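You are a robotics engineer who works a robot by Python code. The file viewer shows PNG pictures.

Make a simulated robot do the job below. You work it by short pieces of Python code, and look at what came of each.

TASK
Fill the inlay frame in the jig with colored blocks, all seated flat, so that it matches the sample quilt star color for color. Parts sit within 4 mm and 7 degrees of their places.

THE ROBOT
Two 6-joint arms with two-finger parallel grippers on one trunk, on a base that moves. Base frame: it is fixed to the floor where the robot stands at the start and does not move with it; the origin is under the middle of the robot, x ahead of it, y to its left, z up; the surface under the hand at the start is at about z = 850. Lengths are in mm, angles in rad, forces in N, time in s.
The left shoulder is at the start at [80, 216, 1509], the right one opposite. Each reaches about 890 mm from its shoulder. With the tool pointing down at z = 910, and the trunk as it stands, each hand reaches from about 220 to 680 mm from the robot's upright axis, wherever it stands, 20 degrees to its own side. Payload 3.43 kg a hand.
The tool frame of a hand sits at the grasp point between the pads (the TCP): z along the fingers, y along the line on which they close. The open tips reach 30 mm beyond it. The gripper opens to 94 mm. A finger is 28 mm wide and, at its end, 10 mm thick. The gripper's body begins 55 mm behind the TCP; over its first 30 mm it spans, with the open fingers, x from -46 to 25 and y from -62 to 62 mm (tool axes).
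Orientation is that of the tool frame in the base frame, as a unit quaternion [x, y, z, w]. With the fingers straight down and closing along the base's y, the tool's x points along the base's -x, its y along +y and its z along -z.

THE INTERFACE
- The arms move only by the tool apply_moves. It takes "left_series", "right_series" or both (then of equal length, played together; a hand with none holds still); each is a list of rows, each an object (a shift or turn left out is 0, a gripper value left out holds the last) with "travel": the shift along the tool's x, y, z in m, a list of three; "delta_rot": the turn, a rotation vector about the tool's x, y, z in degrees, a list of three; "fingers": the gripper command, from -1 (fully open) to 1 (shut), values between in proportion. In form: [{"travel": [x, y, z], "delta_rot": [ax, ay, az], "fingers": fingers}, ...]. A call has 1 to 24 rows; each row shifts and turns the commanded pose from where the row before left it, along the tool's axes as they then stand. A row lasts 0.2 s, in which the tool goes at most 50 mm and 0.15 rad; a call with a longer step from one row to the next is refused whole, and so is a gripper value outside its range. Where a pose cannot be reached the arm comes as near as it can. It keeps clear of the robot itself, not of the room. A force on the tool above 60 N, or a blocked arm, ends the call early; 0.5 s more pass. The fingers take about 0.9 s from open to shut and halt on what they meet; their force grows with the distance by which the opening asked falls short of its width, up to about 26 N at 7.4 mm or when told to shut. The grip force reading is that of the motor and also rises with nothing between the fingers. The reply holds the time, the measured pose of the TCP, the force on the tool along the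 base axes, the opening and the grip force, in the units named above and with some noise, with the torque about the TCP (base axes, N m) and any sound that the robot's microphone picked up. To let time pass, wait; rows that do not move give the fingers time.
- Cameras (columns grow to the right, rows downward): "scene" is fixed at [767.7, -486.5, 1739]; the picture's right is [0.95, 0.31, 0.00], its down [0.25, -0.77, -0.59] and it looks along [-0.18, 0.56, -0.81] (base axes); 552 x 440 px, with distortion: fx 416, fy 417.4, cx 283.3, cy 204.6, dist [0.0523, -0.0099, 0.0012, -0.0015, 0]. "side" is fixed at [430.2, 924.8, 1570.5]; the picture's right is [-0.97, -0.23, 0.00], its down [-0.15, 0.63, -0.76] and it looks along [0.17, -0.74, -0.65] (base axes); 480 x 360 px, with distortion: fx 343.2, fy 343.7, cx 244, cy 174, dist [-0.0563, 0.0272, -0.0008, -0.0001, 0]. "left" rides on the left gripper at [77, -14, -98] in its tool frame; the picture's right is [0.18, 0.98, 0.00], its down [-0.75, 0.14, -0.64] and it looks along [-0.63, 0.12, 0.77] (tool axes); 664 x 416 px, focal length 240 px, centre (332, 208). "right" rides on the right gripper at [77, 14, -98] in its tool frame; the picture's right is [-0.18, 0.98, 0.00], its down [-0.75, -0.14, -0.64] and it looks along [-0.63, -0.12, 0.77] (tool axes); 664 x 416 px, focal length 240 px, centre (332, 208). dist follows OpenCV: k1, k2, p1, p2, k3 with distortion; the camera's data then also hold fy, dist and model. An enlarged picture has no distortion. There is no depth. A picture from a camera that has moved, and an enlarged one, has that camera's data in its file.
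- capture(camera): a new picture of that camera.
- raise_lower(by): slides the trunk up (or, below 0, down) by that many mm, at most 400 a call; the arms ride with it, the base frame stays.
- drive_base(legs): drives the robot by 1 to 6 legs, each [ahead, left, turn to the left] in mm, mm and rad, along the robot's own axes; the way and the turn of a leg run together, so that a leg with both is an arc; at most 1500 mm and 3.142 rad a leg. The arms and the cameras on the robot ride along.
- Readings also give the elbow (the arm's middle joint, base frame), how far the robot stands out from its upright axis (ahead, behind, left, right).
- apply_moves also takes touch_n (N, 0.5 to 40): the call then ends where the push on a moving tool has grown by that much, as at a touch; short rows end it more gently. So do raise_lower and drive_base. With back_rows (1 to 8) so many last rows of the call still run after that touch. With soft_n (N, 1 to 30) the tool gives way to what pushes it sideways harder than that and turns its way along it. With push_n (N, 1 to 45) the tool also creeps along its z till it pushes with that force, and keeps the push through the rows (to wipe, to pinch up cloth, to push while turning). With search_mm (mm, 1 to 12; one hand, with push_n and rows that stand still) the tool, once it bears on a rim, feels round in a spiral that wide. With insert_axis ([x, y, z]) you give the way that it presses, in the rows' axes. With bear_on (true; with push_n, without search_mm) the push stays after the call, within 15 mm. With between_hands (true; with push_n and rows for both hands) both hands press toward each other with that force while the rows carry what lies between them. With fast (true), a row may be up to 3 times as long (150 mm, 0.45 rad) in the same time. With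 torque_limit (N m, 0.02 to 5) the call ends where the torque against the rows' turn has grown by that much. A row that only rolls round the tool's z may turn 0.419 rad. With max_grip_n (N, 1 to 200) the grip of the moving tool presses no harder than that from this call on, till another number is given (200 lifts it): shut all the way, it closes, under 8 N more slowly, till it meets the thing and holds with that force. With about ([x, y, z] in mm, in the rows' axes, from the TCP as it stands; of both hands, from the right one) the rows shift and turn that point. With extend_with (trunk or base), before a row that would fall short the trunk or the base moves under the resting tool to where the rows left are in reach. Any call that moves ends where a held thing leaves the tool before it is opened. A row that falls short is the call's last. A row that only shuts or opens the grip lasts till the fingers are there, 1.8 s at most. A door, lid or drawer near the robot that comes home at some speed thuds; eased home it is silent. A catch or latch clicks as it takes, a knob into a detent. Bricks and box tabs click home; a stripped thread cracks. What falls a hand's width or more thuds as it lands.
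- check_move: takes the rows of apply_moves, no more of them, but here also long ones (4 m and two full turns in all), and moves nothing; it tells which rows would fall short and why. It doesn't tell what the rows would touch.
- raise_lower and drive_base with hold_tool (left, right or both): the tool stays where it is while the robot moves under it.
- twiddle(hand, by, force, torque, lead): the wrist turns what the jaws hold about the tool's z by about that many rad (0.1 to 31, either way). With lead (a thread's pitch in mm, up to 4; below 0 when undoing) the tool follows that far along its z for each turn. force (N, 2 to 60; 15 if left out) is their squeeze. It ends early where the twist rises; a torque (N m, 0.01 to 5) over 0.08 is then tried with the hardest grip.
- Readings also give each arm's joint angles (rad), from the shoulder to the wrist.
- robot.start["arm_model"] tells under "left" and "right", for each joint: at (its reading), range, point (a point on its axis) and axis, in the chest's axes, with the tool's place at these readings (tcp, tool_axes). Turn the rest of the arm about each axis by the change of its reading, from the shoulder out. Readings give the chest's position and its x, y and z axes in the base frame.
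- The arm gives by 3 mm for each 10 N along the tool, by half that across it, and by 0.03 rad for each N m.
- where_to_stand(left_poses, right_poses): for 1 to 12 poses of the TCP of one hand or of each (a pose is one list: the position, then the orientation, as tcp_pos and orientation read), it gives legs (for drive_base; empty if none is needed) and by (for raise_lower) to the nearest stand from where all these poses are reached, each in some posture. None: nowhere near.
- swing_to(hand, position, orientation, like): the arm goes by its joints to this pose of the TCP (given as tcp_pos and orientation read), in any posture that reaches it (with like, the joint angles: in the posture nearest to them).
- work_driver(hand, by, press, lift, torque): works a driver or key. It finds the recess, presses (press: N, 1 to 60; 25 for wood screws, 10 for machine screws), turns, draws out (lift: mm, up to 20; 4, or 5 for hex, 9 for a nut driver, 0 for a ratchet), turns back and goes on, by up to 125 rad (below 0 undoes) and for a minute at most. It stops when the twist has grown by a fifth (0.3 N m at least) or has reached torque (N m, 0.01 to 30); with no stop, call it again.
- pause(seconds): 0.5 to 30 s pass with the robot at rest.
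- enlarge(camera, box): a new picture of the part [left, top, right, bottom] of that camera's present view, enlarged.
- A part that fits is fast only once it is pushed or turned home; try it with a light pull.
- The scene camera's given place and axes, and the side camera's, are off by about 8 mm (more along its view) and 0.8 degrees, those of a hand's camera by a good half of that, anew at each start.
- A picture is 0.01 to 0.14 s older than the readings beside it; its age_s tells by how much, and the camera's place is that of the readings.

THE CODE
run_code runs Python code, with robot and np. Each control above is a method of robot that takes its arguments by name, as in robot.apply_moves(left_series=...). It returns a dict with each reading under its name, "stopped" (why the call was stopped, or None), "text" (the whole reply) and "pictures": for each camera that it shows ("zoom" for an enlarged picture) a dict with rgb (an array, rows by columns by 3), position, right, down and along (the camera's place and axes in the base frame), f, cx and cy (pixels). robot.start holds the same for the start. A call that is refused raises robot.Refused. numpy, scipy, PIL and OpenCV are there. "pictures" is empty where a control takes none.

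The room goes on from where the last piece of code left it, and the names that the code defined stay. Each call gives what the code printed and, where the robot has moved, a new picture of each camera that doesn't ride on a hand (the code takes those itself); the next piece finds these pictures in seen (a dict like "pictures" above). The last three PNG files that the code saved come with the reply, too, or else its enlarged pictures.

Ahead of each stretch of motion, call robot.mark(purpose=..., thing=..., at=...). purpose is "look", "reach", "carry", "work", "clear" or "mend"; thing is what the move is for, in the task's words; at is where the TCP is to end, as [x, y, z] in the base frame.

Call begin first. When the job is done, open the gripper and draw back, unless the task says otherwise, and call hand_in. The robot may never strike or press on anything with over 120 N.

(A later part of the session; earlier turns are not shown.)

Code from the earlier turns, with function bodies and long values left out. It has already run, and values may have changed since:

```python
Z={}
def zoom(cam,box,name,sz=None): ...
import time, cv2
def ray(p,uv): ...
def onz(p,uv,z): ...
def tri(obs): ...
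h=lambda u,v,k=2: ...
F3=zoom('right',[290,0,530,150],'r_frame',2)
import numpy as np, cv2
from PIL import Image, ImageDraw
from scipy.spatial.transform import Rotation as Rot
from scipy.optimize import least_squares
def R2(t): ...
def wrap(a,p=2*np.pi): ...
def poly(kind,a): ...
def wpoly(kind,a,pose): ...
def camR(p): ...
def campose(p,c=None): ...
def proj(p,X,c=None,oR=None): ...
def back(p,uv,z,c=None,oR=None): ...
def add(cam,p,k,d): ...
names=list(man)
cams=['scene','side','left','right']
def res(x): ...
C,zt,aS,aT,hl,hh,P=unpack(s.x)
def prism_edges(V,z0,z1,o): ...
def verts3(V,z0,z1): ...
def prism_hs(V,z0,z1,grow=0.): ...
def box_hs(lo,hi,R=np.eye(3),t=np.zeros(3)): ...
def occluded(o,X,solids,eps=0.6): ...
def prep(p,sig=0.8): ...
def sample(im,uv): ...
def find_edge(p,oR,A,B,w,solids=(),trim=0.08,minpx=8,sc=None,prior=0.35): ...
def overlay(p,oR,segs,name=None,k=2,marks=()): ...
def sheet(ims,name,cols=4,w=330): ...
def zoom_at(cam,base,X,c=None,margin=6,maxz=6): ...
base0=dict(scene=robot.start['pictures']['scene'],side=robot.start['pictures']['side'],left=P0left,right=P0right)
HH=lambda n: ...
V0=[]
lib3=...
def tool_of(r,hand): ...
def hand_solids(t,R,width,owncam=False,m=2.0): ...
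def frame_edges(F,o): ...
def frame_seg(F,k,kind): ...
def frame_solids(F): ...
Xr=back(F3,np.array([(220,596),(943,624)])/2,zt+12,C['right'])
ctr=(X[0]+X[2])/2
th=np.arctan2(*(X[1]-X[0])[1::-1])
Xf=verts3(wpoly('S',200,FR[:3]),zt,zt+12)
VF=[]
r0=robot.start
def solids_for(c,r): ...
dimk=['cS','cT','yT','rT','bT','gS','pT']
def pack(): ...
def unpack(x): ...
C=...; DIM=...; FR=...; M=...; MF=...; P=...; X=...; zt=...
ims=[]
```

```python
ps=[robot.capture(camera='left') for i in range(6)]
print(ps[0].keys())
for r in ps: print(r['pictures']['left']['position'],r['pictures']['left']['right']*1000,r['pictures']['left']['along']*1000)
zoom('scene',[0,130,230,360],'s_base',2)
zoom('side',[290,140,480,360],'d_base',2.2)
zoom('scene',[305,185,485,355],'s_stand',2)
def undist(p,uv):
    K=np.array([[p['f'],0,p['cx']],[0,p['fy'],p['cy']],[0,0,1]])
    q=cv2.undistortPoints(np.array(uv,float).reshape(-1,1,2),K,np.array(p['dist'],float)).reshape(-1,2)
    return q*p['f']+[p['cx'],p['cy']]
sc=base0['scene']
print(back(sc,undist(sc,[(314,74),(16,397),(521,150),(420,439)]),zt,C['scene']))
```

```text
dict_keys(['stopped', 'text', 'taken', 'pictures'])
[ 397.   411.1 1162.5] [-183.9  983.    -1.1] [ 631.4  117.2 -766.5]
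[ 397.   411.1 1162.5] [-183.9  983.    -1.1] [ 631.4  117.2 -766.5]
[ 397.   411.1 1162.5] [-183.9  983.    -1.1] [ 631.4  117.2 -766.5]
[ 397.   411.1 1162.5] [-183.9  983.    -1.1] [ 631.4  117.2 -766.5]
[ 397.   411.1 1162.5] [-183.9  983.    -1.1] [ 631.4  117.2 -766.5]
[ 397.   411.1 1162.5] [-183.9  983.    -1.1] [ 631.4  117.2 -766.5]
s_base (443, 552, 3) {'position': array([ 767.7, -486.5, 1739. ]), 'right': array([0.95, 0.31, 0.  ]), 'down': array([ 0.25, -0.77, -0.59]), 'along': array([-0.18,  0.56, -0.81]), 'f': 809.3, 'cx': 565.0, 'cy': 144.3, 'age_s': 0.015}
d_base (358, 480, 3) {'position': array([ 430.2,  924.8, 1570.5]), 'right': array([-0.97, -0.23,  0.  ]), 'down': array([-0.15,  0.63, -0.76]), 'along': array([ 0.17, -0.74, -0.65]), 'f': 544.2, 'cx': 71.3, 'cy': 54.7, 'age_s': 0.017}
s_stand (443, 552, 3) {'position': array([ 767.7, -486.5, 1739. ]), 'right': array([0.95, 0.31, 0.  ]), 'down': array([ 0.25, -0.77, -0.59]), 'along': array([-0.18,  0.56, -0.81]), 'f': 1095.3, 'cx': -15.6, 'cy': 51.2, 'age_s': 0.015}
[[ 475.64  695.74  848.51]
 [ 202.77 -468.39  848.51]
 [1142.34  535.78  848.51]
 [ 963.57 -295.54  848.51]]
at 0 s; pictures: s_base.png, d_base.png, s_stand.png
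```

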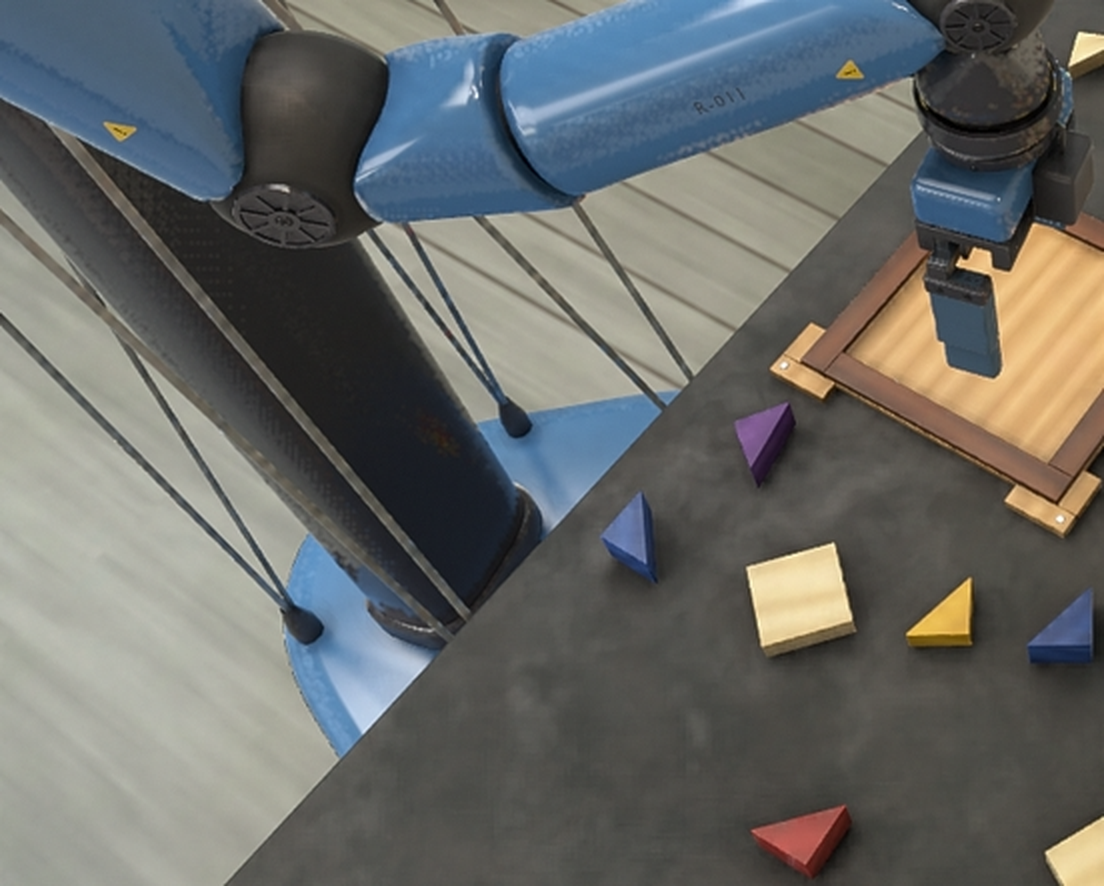

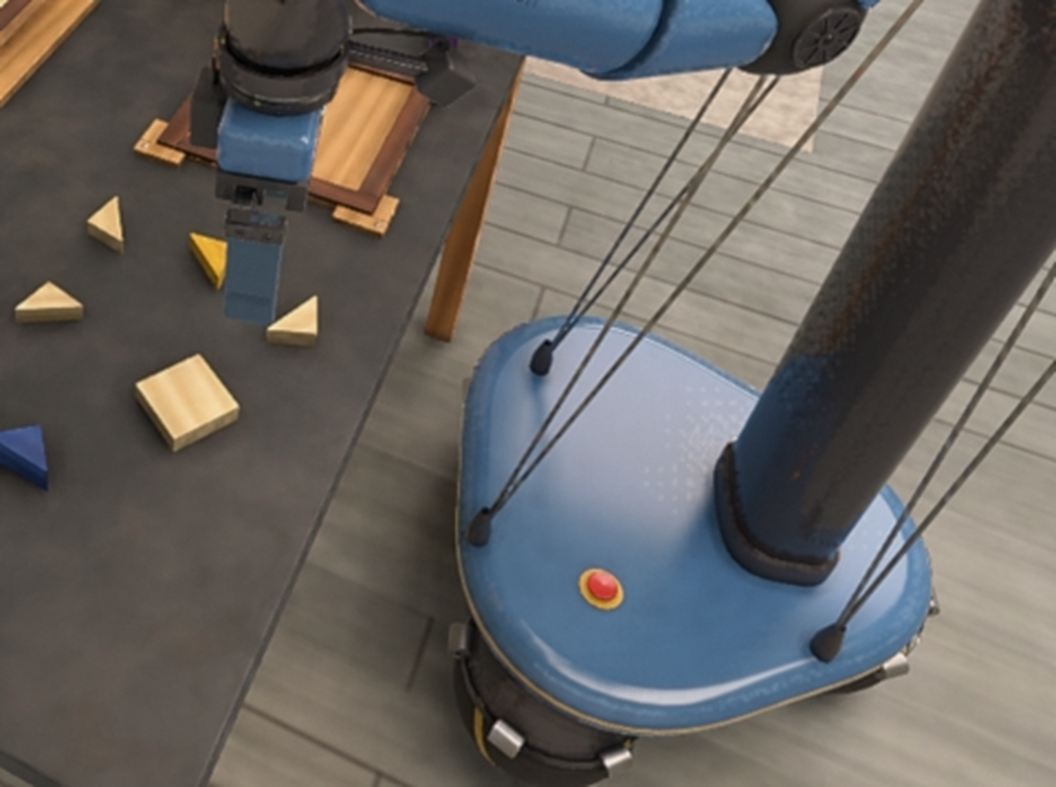

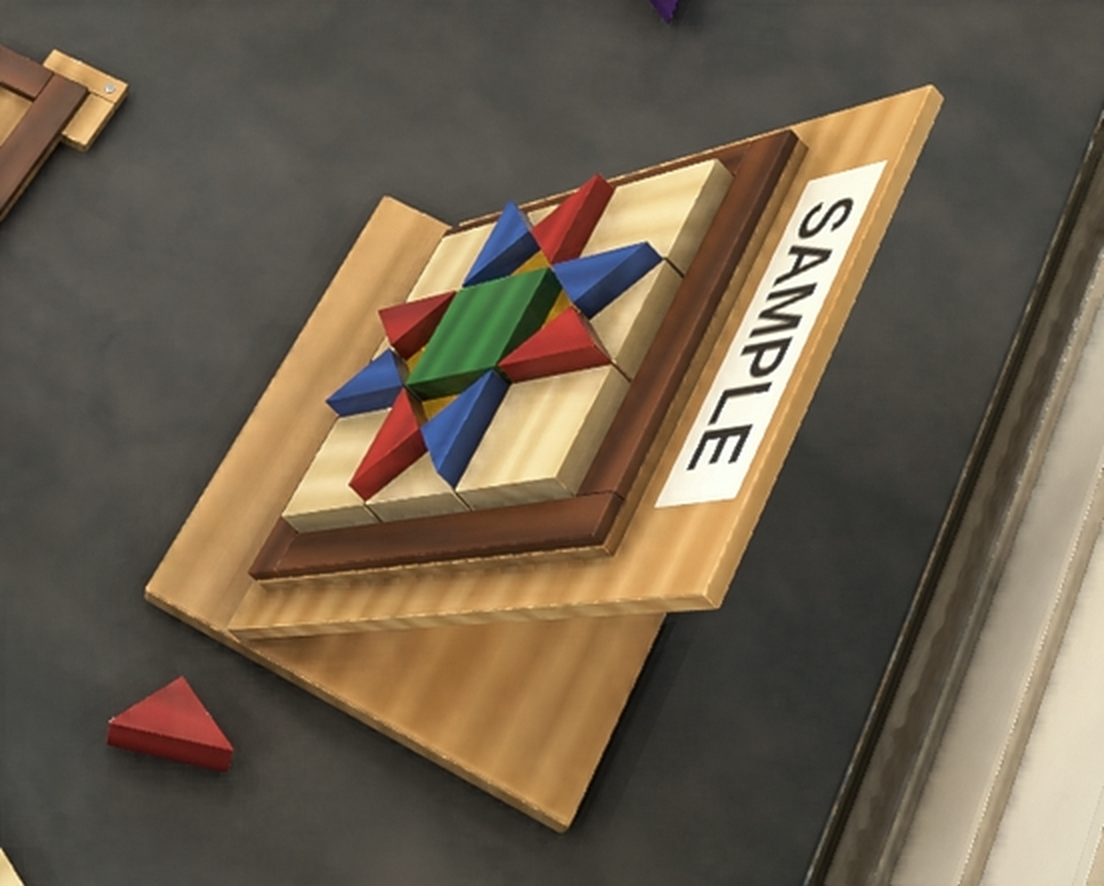

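```python
def tri2(obs):
    A=np.zeros((3,3));b=np.zeros(3);rs=[]
    for p,c,uv in obs:
        o,R=campose(p,C[c]); d=np.array([(uv[0]-p['cx'])/p['f'],(uv[1]-p['cy'])/p['f'],1])@R; d/=np.linalg.norm(d); rs.append((o,d))
        Mx=np.eye(3)-np.outer(d,d);A+=Mx;b+=Mx@o
    X=np.linalg.solve(A,b); return X,[round(float(np.linalg.norm(np.cross(X-o,d))),1) for o,d in rs]
ST=Z['s_stand'];DS=Z['d_sample']
print('top left',tri2([(ST,'scene',h(932,86)),(DS,'side',(66,96))]))
print('top right',tri2([(ST,'scene',h(711,597)),(DS,'side',(221,1))]))
print('base',back(ST,np.array([(386,196),(146,591),(566,824)])/2,zt+10,C['scene']))
print('foot',back(ST,np.array([(226,630)])/2,zt+12,C['scene']))
DB=Z['d_base'];SB=Z['s_base']
print('rear-left anchor',tri2([(DB,'side',h(826,645,2.2)),(SB,'scene',h(517,422))]))
for z in (250,300,330): print(z,back(DB,np.array([(481,527),(541,360)])/2.2,z,C['side']))
# wire left front: intersect its plane with y
o,R=campose(DB,C['side'])
for uv in [(700,270),(920,0),(640,275),(760,75)]:
    d=np.array([(uv[0]/2.2-DB['cx'])/DB['f'],(uv[1]/2.2-DB['cy'])/DB['f'],1])@R
    print(uv,[o+d*(y-o[1])/d[1] for y in (100,170)])
AM=robot.start['arm_model']
def fk(hand,q):
    m=AM[hand]; T=np.array(m['tcp'],float); Rm=np.array(m['tool_axes'],float).T; el=np.array(m['point'][3],float)
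    for i in range(6,-1,-1):
        ax=np.array(m['axis'][i],float)
        if not ax.any(): continue
        Ri=Rot.from_rotvec(ax/np.linalg.norm(ax)*(q[i]-m['at'][i])).as_matrix(); pt=np.array(m['point'][i])
        T=pt+Ri@(T-pt); Rm=Ri@Rm
        if i<3: el=pt+Ri@(el-pt)
    return T,Rm,el
print(fk('left',[0,0,0,0,0,0,0])); print(fk('right',[0,0,0,0,0,0,0]))
print(fk('left',[0,0,0,np.pi/2,0,-np.pi/2,0]))
def Rdown(psi):
    # psi = heading of the tool's x axis (camera side) in the base frame
    c,s=np.cos(psi),np.sin(psi); return np.array([[c,s,0],[s,-c,0],[0,0,-1.]])
def pose7(xyz,psi): return [float(v) for v in np.r_[xyz,Rot.from_matrix(Rdown(psi)).as_quat()]]
r=robot.where_to_stand(left_poses=[pose7([*P[n][:2],885],np.pi) for n in ('yT3','cT4','rT2','cT1')]+[pose7([420,95,930],np.pi)],right_poses=[pose7([*P[n][:2],885],np.pi) for n in ('gS1','bT3')]+[pose7([420,95,930],np.pi)])
print(r['text'])
```

```text
top left (array([ 947.43,   92.41, 1082.76]), [0.1, 0.1])
top right (array([ 893.5 , -138.52, 1079.33]), [2.1, 2.1])
base [[ 763.62  138.17  858.51]
 [ 708.69  -95.02  858.51]
 [ 896.14 -138.24  858.51]]
foot [[ 745.78 -102.23  860.51]]
rear-left anchor (array([-146.35,  160.26,  281.83]), [1.0, 1.0])
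250 [[ 219.27   82.85  250.  ]
 [ 147.15 -192.37  250.  ]]
300 [[ 227.15  114.8   300.  ]
 [ 157.76 -150.    300.  ]]
330 [[ 231.88  133.97  330.  ]
 [ 164.13 -124.58  330.  ]]
(700, 270) [array([113.88, 100.  , 757.85]), array([140.43, 170.  , 826.67])]
(920, 0) [array([  49.61,  100.  , 1066.76]), array([  81.6 ,  170.  , 1109.42])]
(640, 275) [array([161.19, 100.  , 738.7 ]), array([183.73, 170.  , 809.13])]
(760, 75) [array([132.72, 100.  , 981.03]), array([ 157.67,  170.  , 1030.94])]
(array([  79.97,  215.54, -884.72]), array([[-1., -0.,  0.],
       [-0.,  1.,  0.],
       [-0.,  0., -1.]]), array([ 116.77,  215.47, -362.18]))
(array([  79.77, -215.71, -884.81]), array([[-1., -0.,  0.],
       [-0.,  1.,  0.],
       [-0.,  0., -1.]]), array([ 116.72, -215.71, -362.24]))
(array([ 434.42,  215.54, -604.09]), array([[-1., -0.,  0.],
       [-0.,  1.,  0.],
       [-0.,  0., -1.]]), array([ 116.77,  215.47, -362.18]))
legs: None
by: None
at 0 s; pictures: scene, side
```

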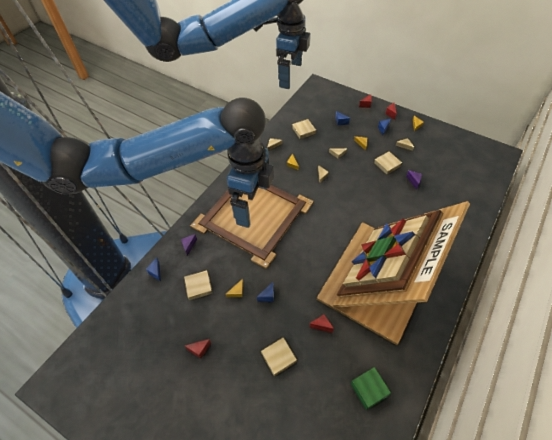

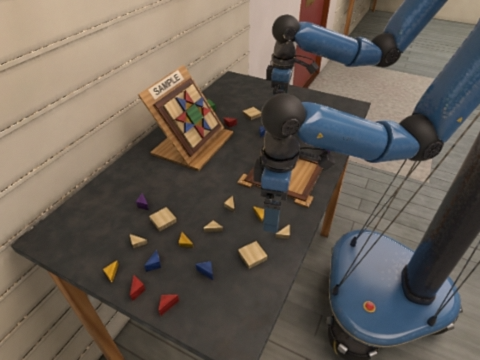

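```python
def plane(p,c,a,b,k,mirror=False):
    o,R=campose(p,C[c]); f=lambda uv: np.array([(uv[0]/k-p['cx'])/p['f'],(uv[1]/k-p['cy'])/p['f'],1])@R
    n=np.cross(f(a),f(b)); n/=np.linalg.norm(n)
    if mirror: o=o*[1,-1,1]; n=n*[1,-1,1]
    return n,n@o
def atz(pls,z):
    A=np.array([n[:2] for n,d in pls]); b=np.array([d-n[2]*z for n,d in pls]); x=np.linalg.lstsq(A,b,rcond=None)[0]; return x,A@x-b
dL=[plane(DB,'side',(490,512),(760,75),2.2),plane(DB,'side',(490,512),(920,0),2.2)]
dR=[plane(DB,'side',(548,343),(728,70),2.2,True),plane(DB,'side',(548,343),(778,78),2.2,True)]
sL=[plane(SB,'scene',(578,203),(692,380),2),plane(SB,'scene',(482,217),(668,408),2)]
sR=[plane(SB,'scene',(60,128),(470,618),2,True),plane(SB,'scene',(0,210),(455,640),2,True)]
for i in (0,1):
  for j in (0,1):
    for k in (0,1):
      for l in (0,1):
        x,e=atz([dL[i],dR[j],sL[k],sR[l]],835)
        if np.abs(e).max()<8: print(i,j,k,l,x,e,atz([dL[i],dR[j],sL[k],sR[l]],300)[0],atz([dL[i],dR[j],sL[k],sR[l]],1200)[0])
L1=np.hypot(36.9,362.4); 
T,_,_=fk('left',[0,0,0,0,0,0,0])
print(L1)
def ik(hand,xyz,psi,stand):
    # stand: x,y,heading,chest z ; tool straight down
    v=R2(-stand[2])@(np.array(xyz[:2])-stand[:2])-[79.6,215.6 if hand=='left' else -215.6]
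    r=np.linalg.norm(v); az=np.arctan2(v[1],v[0]); dz=stand[3]-(xyz[2]+205)
    a1=np.arctan2(36.9,362.4); L2=np.hypot(36.9,317.6); a2=-np.arctan2(36.9,317.6)
    D=np.hypot(r,dz); cg=(D*D-L1*L1-L2*L2)/(2*L1*L2)
    if abs(cg)>1: return None,D
    g=np.arccos(cg); b=np.arctan2(r,dz)-np.arctan2(L2*np.sin(g),L1+L2*np.cos(g))
    q2=b-a1; q4=g+a1-a2
    roll=wrap(psi-stand[2]-az-np.pi)
    return np.array([az if hand=='left' else -az,q2,0,q4,0,-(q2+q4),roll]),D
print(ik('left',[474.4,425.3,1064.6],np.pi,np.array([0,0,0,1509.2])),ik('right',[532,-13.2,1064.6],np.pi,np.array([0,0,0,1509.2])))
```

```text
364.2737569466129
(array([ 0.49,  0.3 ,  0.  ,  1.69,  0.  , -1.99, -0.49]), np.float64(507.1974861925086)) (array([-0.42,  0.43,  0.  ,  1.49,  0.  , -1.92, -0.42]), np.float64(550.4903995529804))
at 0 s; pictures: none, as the robot has not moved
```

```python
for i in (0,1):
    for k in (0,1):
        print('L',i,k,[atz([dL[i],sL[k]],z)[0] for z in (320,835,1200)])
for i in (0,1):
    for k in (0,1):
        print('R',i,k,[atz([dR[i],sR[k]],z)[0] for z in (320,835,1200)])
for i in (0,1):
    for k in (0,1):
        print('side sym',i,k,[atz([dL[i],dR[k]],z)[0] for z in (320,835,1200)])
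for i in (0,1):
    for k in (0,1):
        print('scene sym',i,k,[atz([sL[i],sR[k]],z)[0] for z in (320,835,1200)])
zoom('side',[320,0,480,200],'d_top',2.4)
zoom('scene',[0,0,200,200],'s_top',2)
```

```text
L 0 0 [array([219.55, 103.02]), array([147.02,  89.79]), array([95.62, 80.42])]
L 0 1 [array([220.8 , 105.82]), array([124.29,  39.13]), array([55.89, -8.14])]
L 1 0 [array([219.28, 103.22]), array([111.32, 116.24]), array([ 34.8 , 125.47])]
L 1 1 [array([220.82, 105.81]), array([79.03, 61.87]), array([-21.46,  30.73])]
R 0 0 [array([154.06, 161.16]), array([ 77.15, 132.93]), array([ 22.65, 112.92])]
R 0 1 [array([153.57, 162.25]), array([ 63.65, 162.86]), array([ -0.08, 163.28])]
R 1 0 [array([154.3 , 161.28]), array([ 37.65, 113.62]), array([-45.03,  79.83])]
R 1 1 [array([153.71, 162.31]), array([ 19.03, 146.15]), array([-76.43, 134.7 ])]
side sym 0 0 [array([199.98,  59.41]), array([121.9,  33.8]), array([66.56, 15.64])]
side sym 0 1 [array([205.53,  71.77]), array([104.95,  -3.99]), array([ 33.66, -57.67])]
side sym 1 0 [array([197.08,  65.84]), array([96.19, 90.76]), array([ 24.68, 108.42])]
side sym 1 1 [array([203.11,  75.99]), array([73.03, 51.78]), array([-19.15,  34.62])]
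scene sym 0 0 [array([146.21, 157.33]), array([ 84.15, 136.35]), array([ 40.17, 121.49])]
scene sym 0 1 [array([144.26, 158.77]), array([ 53.5 , 159.06]), array([-10.83, 159.26])]
scene sym 1 0 [array([132.07, 150.41]), array([ 6.44, 98.35]), array([-82.61,  61.46])]
scene sym 1 1 [array([127.74, 152.59]), array([-42.7 , 123.05]), array([-163.5 ,  102.11])]
d_top (358, 480, 3) {'position': array([ 430.2,  924.8, 1570.5]), 'right': array([-0.97, -0.23,  0.  ]), 'down': array([-0.15,  0.63, -0.76]), 'along': array([ 0.17, -0.74, -0.65]), 'f': 600.1, 'cx': 29.3, 'cy': 311.6, 'age_s': 0.017}
s_top (443, 552, 3) {'position': array([ 767.7, -486.5, 1739. ]), 'right': array([0.95, 0.31, 0.  ]), 'down': array([ 0.25, -0.77, -0.59]), 'along': array([-0.18,  0.56, -0.81]), 'f': 936.0, 'cx': 653.5, 'cy': 453.1, 'age_s': 0.015}
at 0 s; pictures: d_top.png, s_top.png
```

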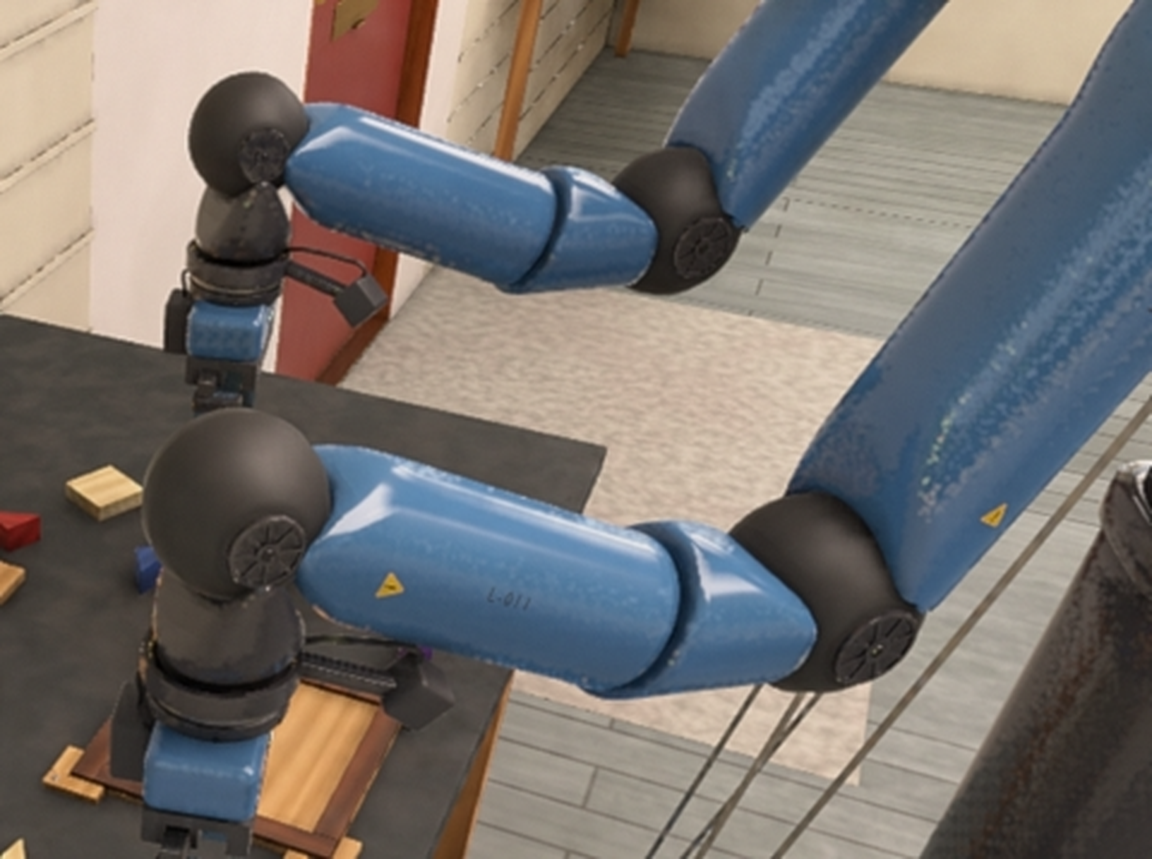

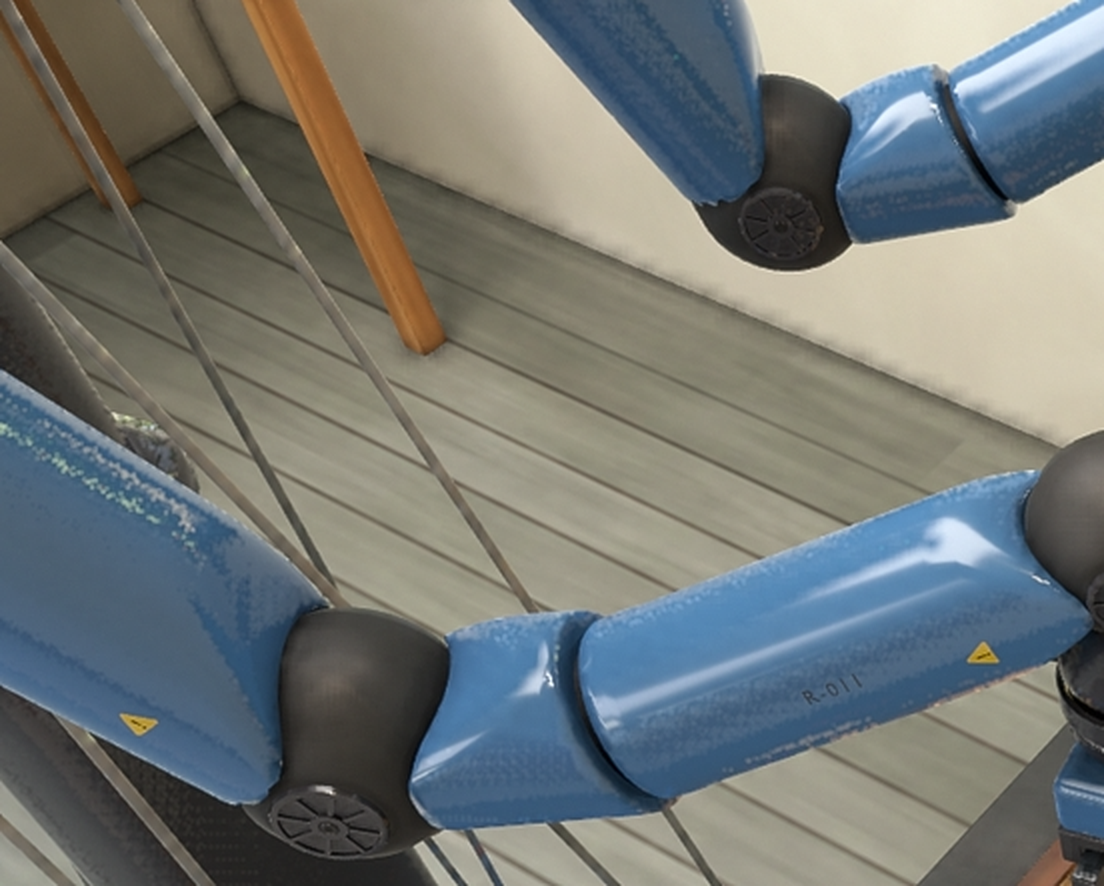

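```python
lib4=r'''
def Rdown(psi):
    c,s=np.cos(psi),np.sin(psi); return np.array([[c,s,0],[s,-c,0],[0,0,-1.]])
def fcmd(w): return float(np.clip(1-2*w/94.0,-1,1))
LAST={}
def keep(r):
    LAST.update({k:v for k,v in r.items() if k not in('pictures',)}); return r
def meas_pose(hand,r=None):
    t,R=tool_of(r or LAST,hand); return np.r_[t,np.arctan2(R[1,0],R[0,0])],R
def show(hand,r=None):
    r=r or LAST; m,R=meas_pose(hand,r); c=CMD[hand]
    print(f"{hand} t={r['t']:.1f} at {m[:3]} psi {np.degrees(m[3]):.2f} meas-cmd {m[:3]-c[:3]} {np.degrees(wrap(m[3]-c[3])):.2f} tilt {np.degrees(R[:2,2])} w {r[hand+'_grip_width']} gf {r[hand+'_gripper_force']} F {r[hand+'_contact_force']} chest {r['chest position'][2]} stop {r['stopped']}")
def to_rows(start,W,fing=None):
    rows=[];prev=np.array(start,float)
    for i,w in enumerate(W):
        row=dict(travel=[float(v) for v in Rdown(prev[3]).T@(w[:3]-prev[:3])/1000],delta_rot=[0.,0.,float(-np.degrees(w[3]-prev[3]))])
        if fing is not None and fing[i] is not None: row['fingers']=fing[i]
        rows.append(row); prev=w
    return rows
def arc(a,b,up=0.,down=0.,rise=14.):
    """a,b: x,y,z,psi. straight up, a flowing arc, straight down. dense samples"""
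    a=np.array(a,float);b=np.array(b,float); za=a[2]+up; zb=b[2]+down; top=max(za,zb)+rise
    u=np.linspace(0,1,200)[:,None]; s=3*u**2-2*u**3
    B=a+(b-a)*s; B[:,2:3]=(1-u)**3*za+3*(1-u)**2*u*top+3*(1-u)*u**2*top+u**3*zb
    A=np.tile(a,(20,1));A[:,2]=np.linspace(a[2],za,21)[:-1]
    Cc=np.tile(b,(20,1));Cc[:,2]=np.linspace(zb,b[2],21)[1:]
    return np.vstack(([A] if up>0 else [])+[B]+([Cc] if down>0 else []))
def timed(D,v=46.,wmax=0.142,acc=16.,nmin=2):
    d=np.maximum(np.linalg.norm(np.diff(D[:,:3],axis=0),axis=1),np.abs(np.diff(D[:,3]))*v/wmax); s=np.r_[0,np.cumsum(d)]
    if s[-1]<1e-6: return D[-1:]
    ss=np.linspace(0,s[-1],801); mid=(ss[1:]+ss[:-1])/2
    vv=np.minimum(v,np.sqrt(2*acc*np.minimum(mid,s[-1]-mid))); T=np.r_[0,np.cumsum(np.diff(ss)/vv)]
    N=max(nmin,int(np.ceil(T[-1]))); sk=np.interp(np.arange(1,N+1)*T[-1]/N,T,ss)
    return np.stack([np.interp(sk,s,D[:,i]) for i in range(4)],1)
def run(hand,W,fing=None,**kw):
    W=np.array(W,float); r=None
    for i in range(0,len(W),24):
        rows=to_rows(CMD[hand],W[i:i+24],None if fing is None else fing[i:i+24])
        r=keep(robot.apply_moves(**{hand+'_series':rows},**kw)); CMD[hand]=W[i:i+24][-1].copy()
        if r['stopped']: break
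    return r
def pdist(A,B):
    """separation of two convex CCW polygons (negative: overlap)"""
    best=-1e9
    for P_,Q in ((A,B),(B,A)):
        e=np.roll(P_,-1,0)-P_; n=np.c_[e[:,1],-e[:,0]]; n/=np.linalg.norm(n,axis=1)[:,None]
        best=max(best,((Q@n.T).min(0)-(P_*n).sum(1)).max())
    return best
def rect(c,psi,x0,x1,y0,y1): return np.array([[x0,y0],[x1,y0],[x1,y1],[x0,y1]])@R2(psi).T+np.asarray(c[:2])
'''
open('lib4.py','w').write(lib4); exec(lib4)
keep(robot.start)
CMD={'left':np.r_[474.6,425.9,1065.5,np.pi],'right':np.r_[531.1,-14.4,1065.5,np.pi]}
M0,MF0=M,MF
robot.mark(purpose='reach',thing='cream square block',at=[439.5,-149.3,886])
r=keep(robot.raise_lower(by=-97))
for hd in CMD: CMD[hd][2]-=97
print(r['text']); show('left');show('right')
```

```text
t: 1.7
left_tcp_pos: [474.6, 425.1, 968.6]
left_orientation: [0.0, 1.0, 0.001, 0.0]
left_contact_force: [0.2, -1.6, -0.2]
left_moment: [0.03, 0.01, 0.03]
left_grip_width: 94.1
left_gripper_force: 0.1
left_joint angles: [0.49, 0.3, 0.0, 1.691, 0.0, -1.991, -0.49]
left_elbow: [205.6, 283.1, 1074.5]
right_tcp_pos: [530.8, -15.3, 967.6]
right_orientation: [0.0, 1.0, 0.0, 0.0]
right_contact_force: [0.5, -0.3, -0.6]
right_moment: [-0.03, -0.02, -0.01]
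right_grip_width: 94.1
right_gripper_force: 0.0
right_joint angles: [-0.421, 0.426, 0.0, 1.499, 0.0, -1.925, 0.421]
right_elbow: [246.4, -138.9, 1099.7]
trunk travel left (down, up): [-743.0, 97.0]
robot x, y, heading: [0.3, 1.8, -0.001]
stands out: [582.0, 332.0, 488.0, 308.0]
chest position: [-0.4, 0.3, 1412.7]
chest axes: [[1.0, 0.0, -0.0001], [0.0, 1.0, 0.0], [0.0001, 0.0, 1.0]]
left t=1.7 at [474.6 425.1 968.6] psi 180.00 meas-cmd [ 0.  -0.8  0.1] 0.00 tilt [0.   0.11] w 94.1 gf 0.1 F [0.2, -1.6, -0.2] chest 1412.7 stop None
right t=1.7 at [530.8 -15.3 967.6] psi 180.00 meas-cmd [-0.3 -0.9 -0.9] 0.00 tilt [0. 0.] w 94.1 gf 0.0 F [0.5, -0.3, -0.6] chest 1412.7 stop None
at 2 s; pictures: scene, side
```

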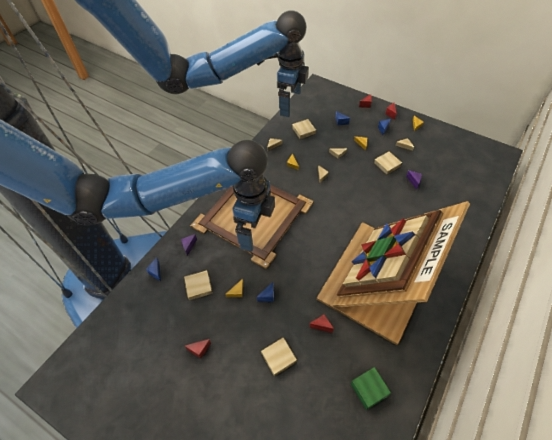

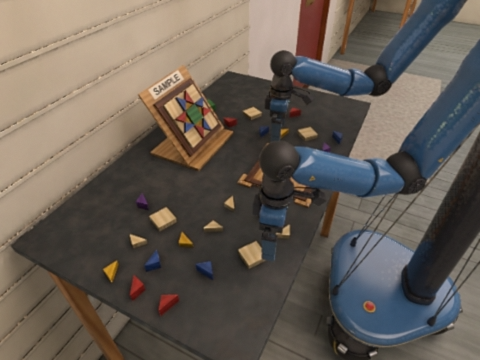

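```python
lib5=r'''
def mosaic(cam,rows=3):
    im=np.zeros((416*rows,664*4,3),np.uint8)
    for j in range(rows):
        for i in range(4):
            p=robot.enlarge(camera=cam,box=[166*i,104*j,166*(i+1),104*(j+1)])['pictures']['zoom']
            assert abs(p['f']-960)<0.6 and abs(p['cx']-(1328-664*i))<0.6 and abs(p['cy']-(832-416*j))<0.6,(p['f'],p['cx'],p['cy'])
            im[416*j:416*(j+1),664*i:664*(i+1)]=p['rgb']
    q=dict(p); q.update(rgb=im,f=960.,cx=1328.,cy=832.,cam=cam,cmd=CMD[cam].copy(),read=dict(LAST))
    return q
'''
open('lib5.py','w').write(lib5); exec(lib5)
t0=time.time()
A1={c:mosaic(c) for c in ('left','right')}
print(time.time()-t0)
for c in A1:
    p=A1[c]; print(p['position'],camR(p)*1000)
    Image.fromarray(p['rgb']).resize((1770,832),Image.LANCZOS).save(c+'1.png')
```

```text
9.607815027236938
[ 397.4  412.4 1064.9] [[-182.58  983.19    0.08]
 [ 753.57  139.89  642.31]
 [ 631.5   117.33 -766.45]]
[ 454.4    0.2 1065.8] [[ 185.32  982.68   -1.65]
 [ 753.98 -141.11  641.56]
 [ 630.21 -120.14 -767.07]]
at 2 s; pictures: left1.png, right1.png
```

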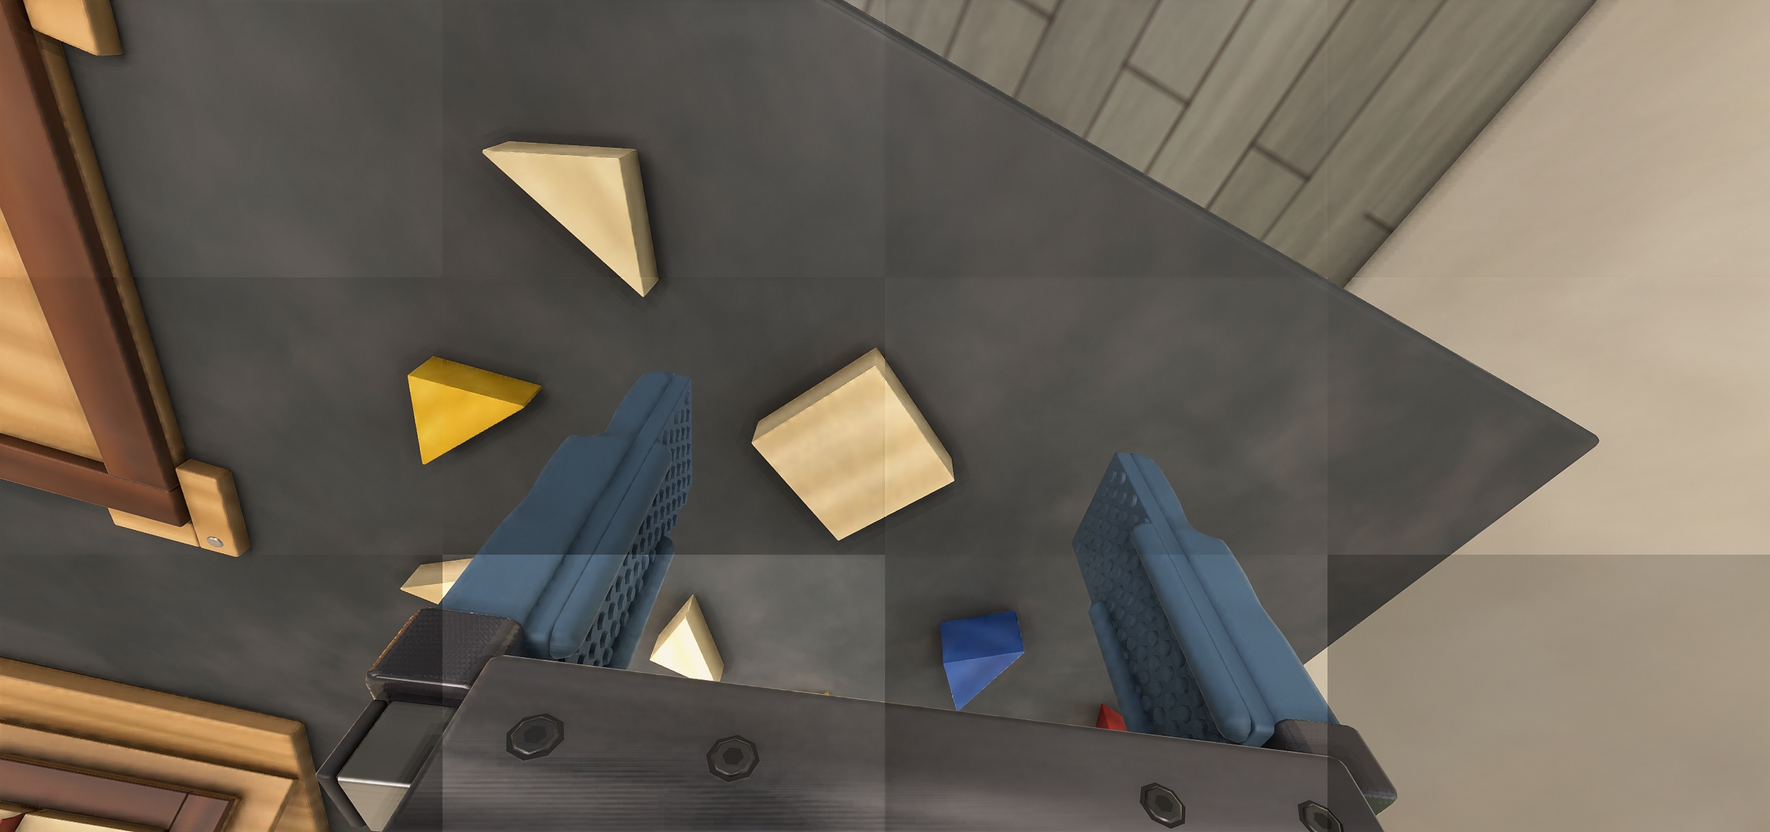

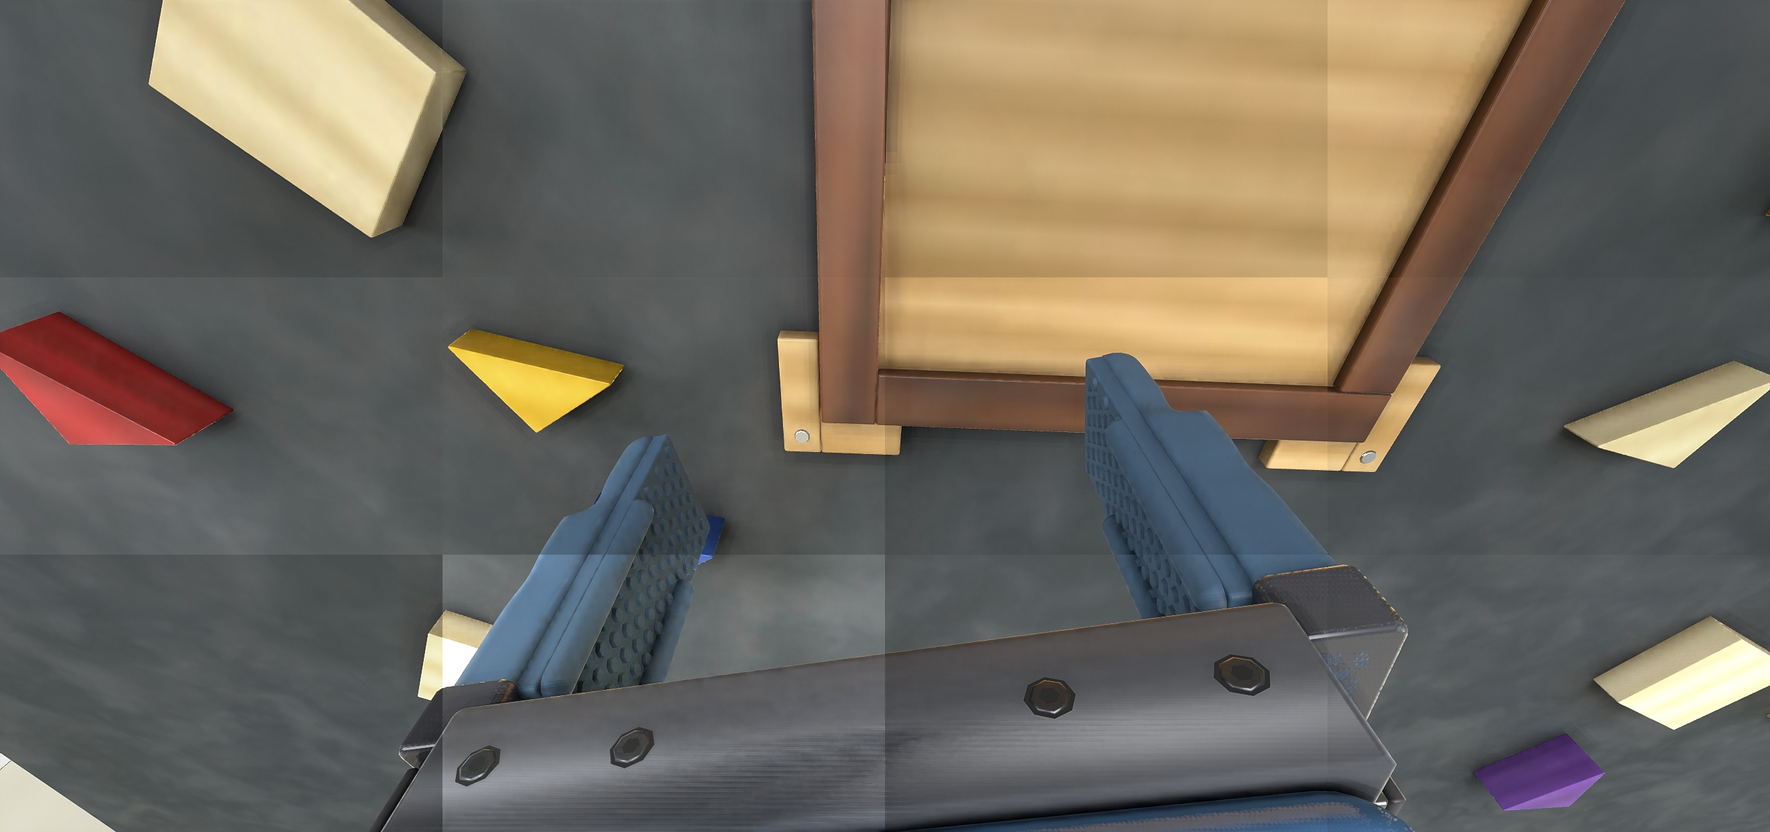

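```python
# nominal mounts (tool frame), from the given axes and place
def nominal_mount(hand):
    s=-1 if hand=='left' else 1
    Rs=[]
    for p in (base0[hand],A1[hand]): Rs.append(camR(p)@Rdown(np.pi))
    return np.array([77.,14.*s,-98.]),np.mean(Rs,0)
for hd in ('left','right'): print(nominal_mount(hd)[1]*1000)
al=np.array([-77,14,98.])/np.linalg.norm([77,14,98]); print(al*1000)
FT={}
ims=[]
for hd in ('left','right'):
    o,R=nominal_mount(hd); pm=dict(position=o,right=R[0],down=R[1],along=R[2],f=240.,cx=332.,cy=208.)
    for s in (-1,1):
        X=np.array([[14,47*s,30],[-14,47*s,30],[14,57*s,30],[14,47*s,10]],float)
        p=zoom_at(hd,pm,X,C[hd]); p.update(position=o,right=R[0],down=R[1],along=R[2]); FT[hd,s]=p
        oR=campose(p,C[hd])
        im=overlay(p,oR,[],k=2,marks=proj(p,X,oR=oR))
        ims.append(im[:,330:1000])
Image.fromarray(np.hstack(ims[:2])).save('f1.png');Image.fromarray(np.hstack(ims[2:])).save('f2.png')
```

```text
[[ 183.22  983.07    0.52]
 [-753.45  140.76 -642.26]
 [-631.46  117.28  766.49]]
[[-184.78  982.78    0.62]
 [-753.9  -141.34 -641.61]
 [-630.47 -119.02  767.03]]
[-613.96  111.63  781.4 ]
at 2 s; pictures: f1.png, f2.png
```

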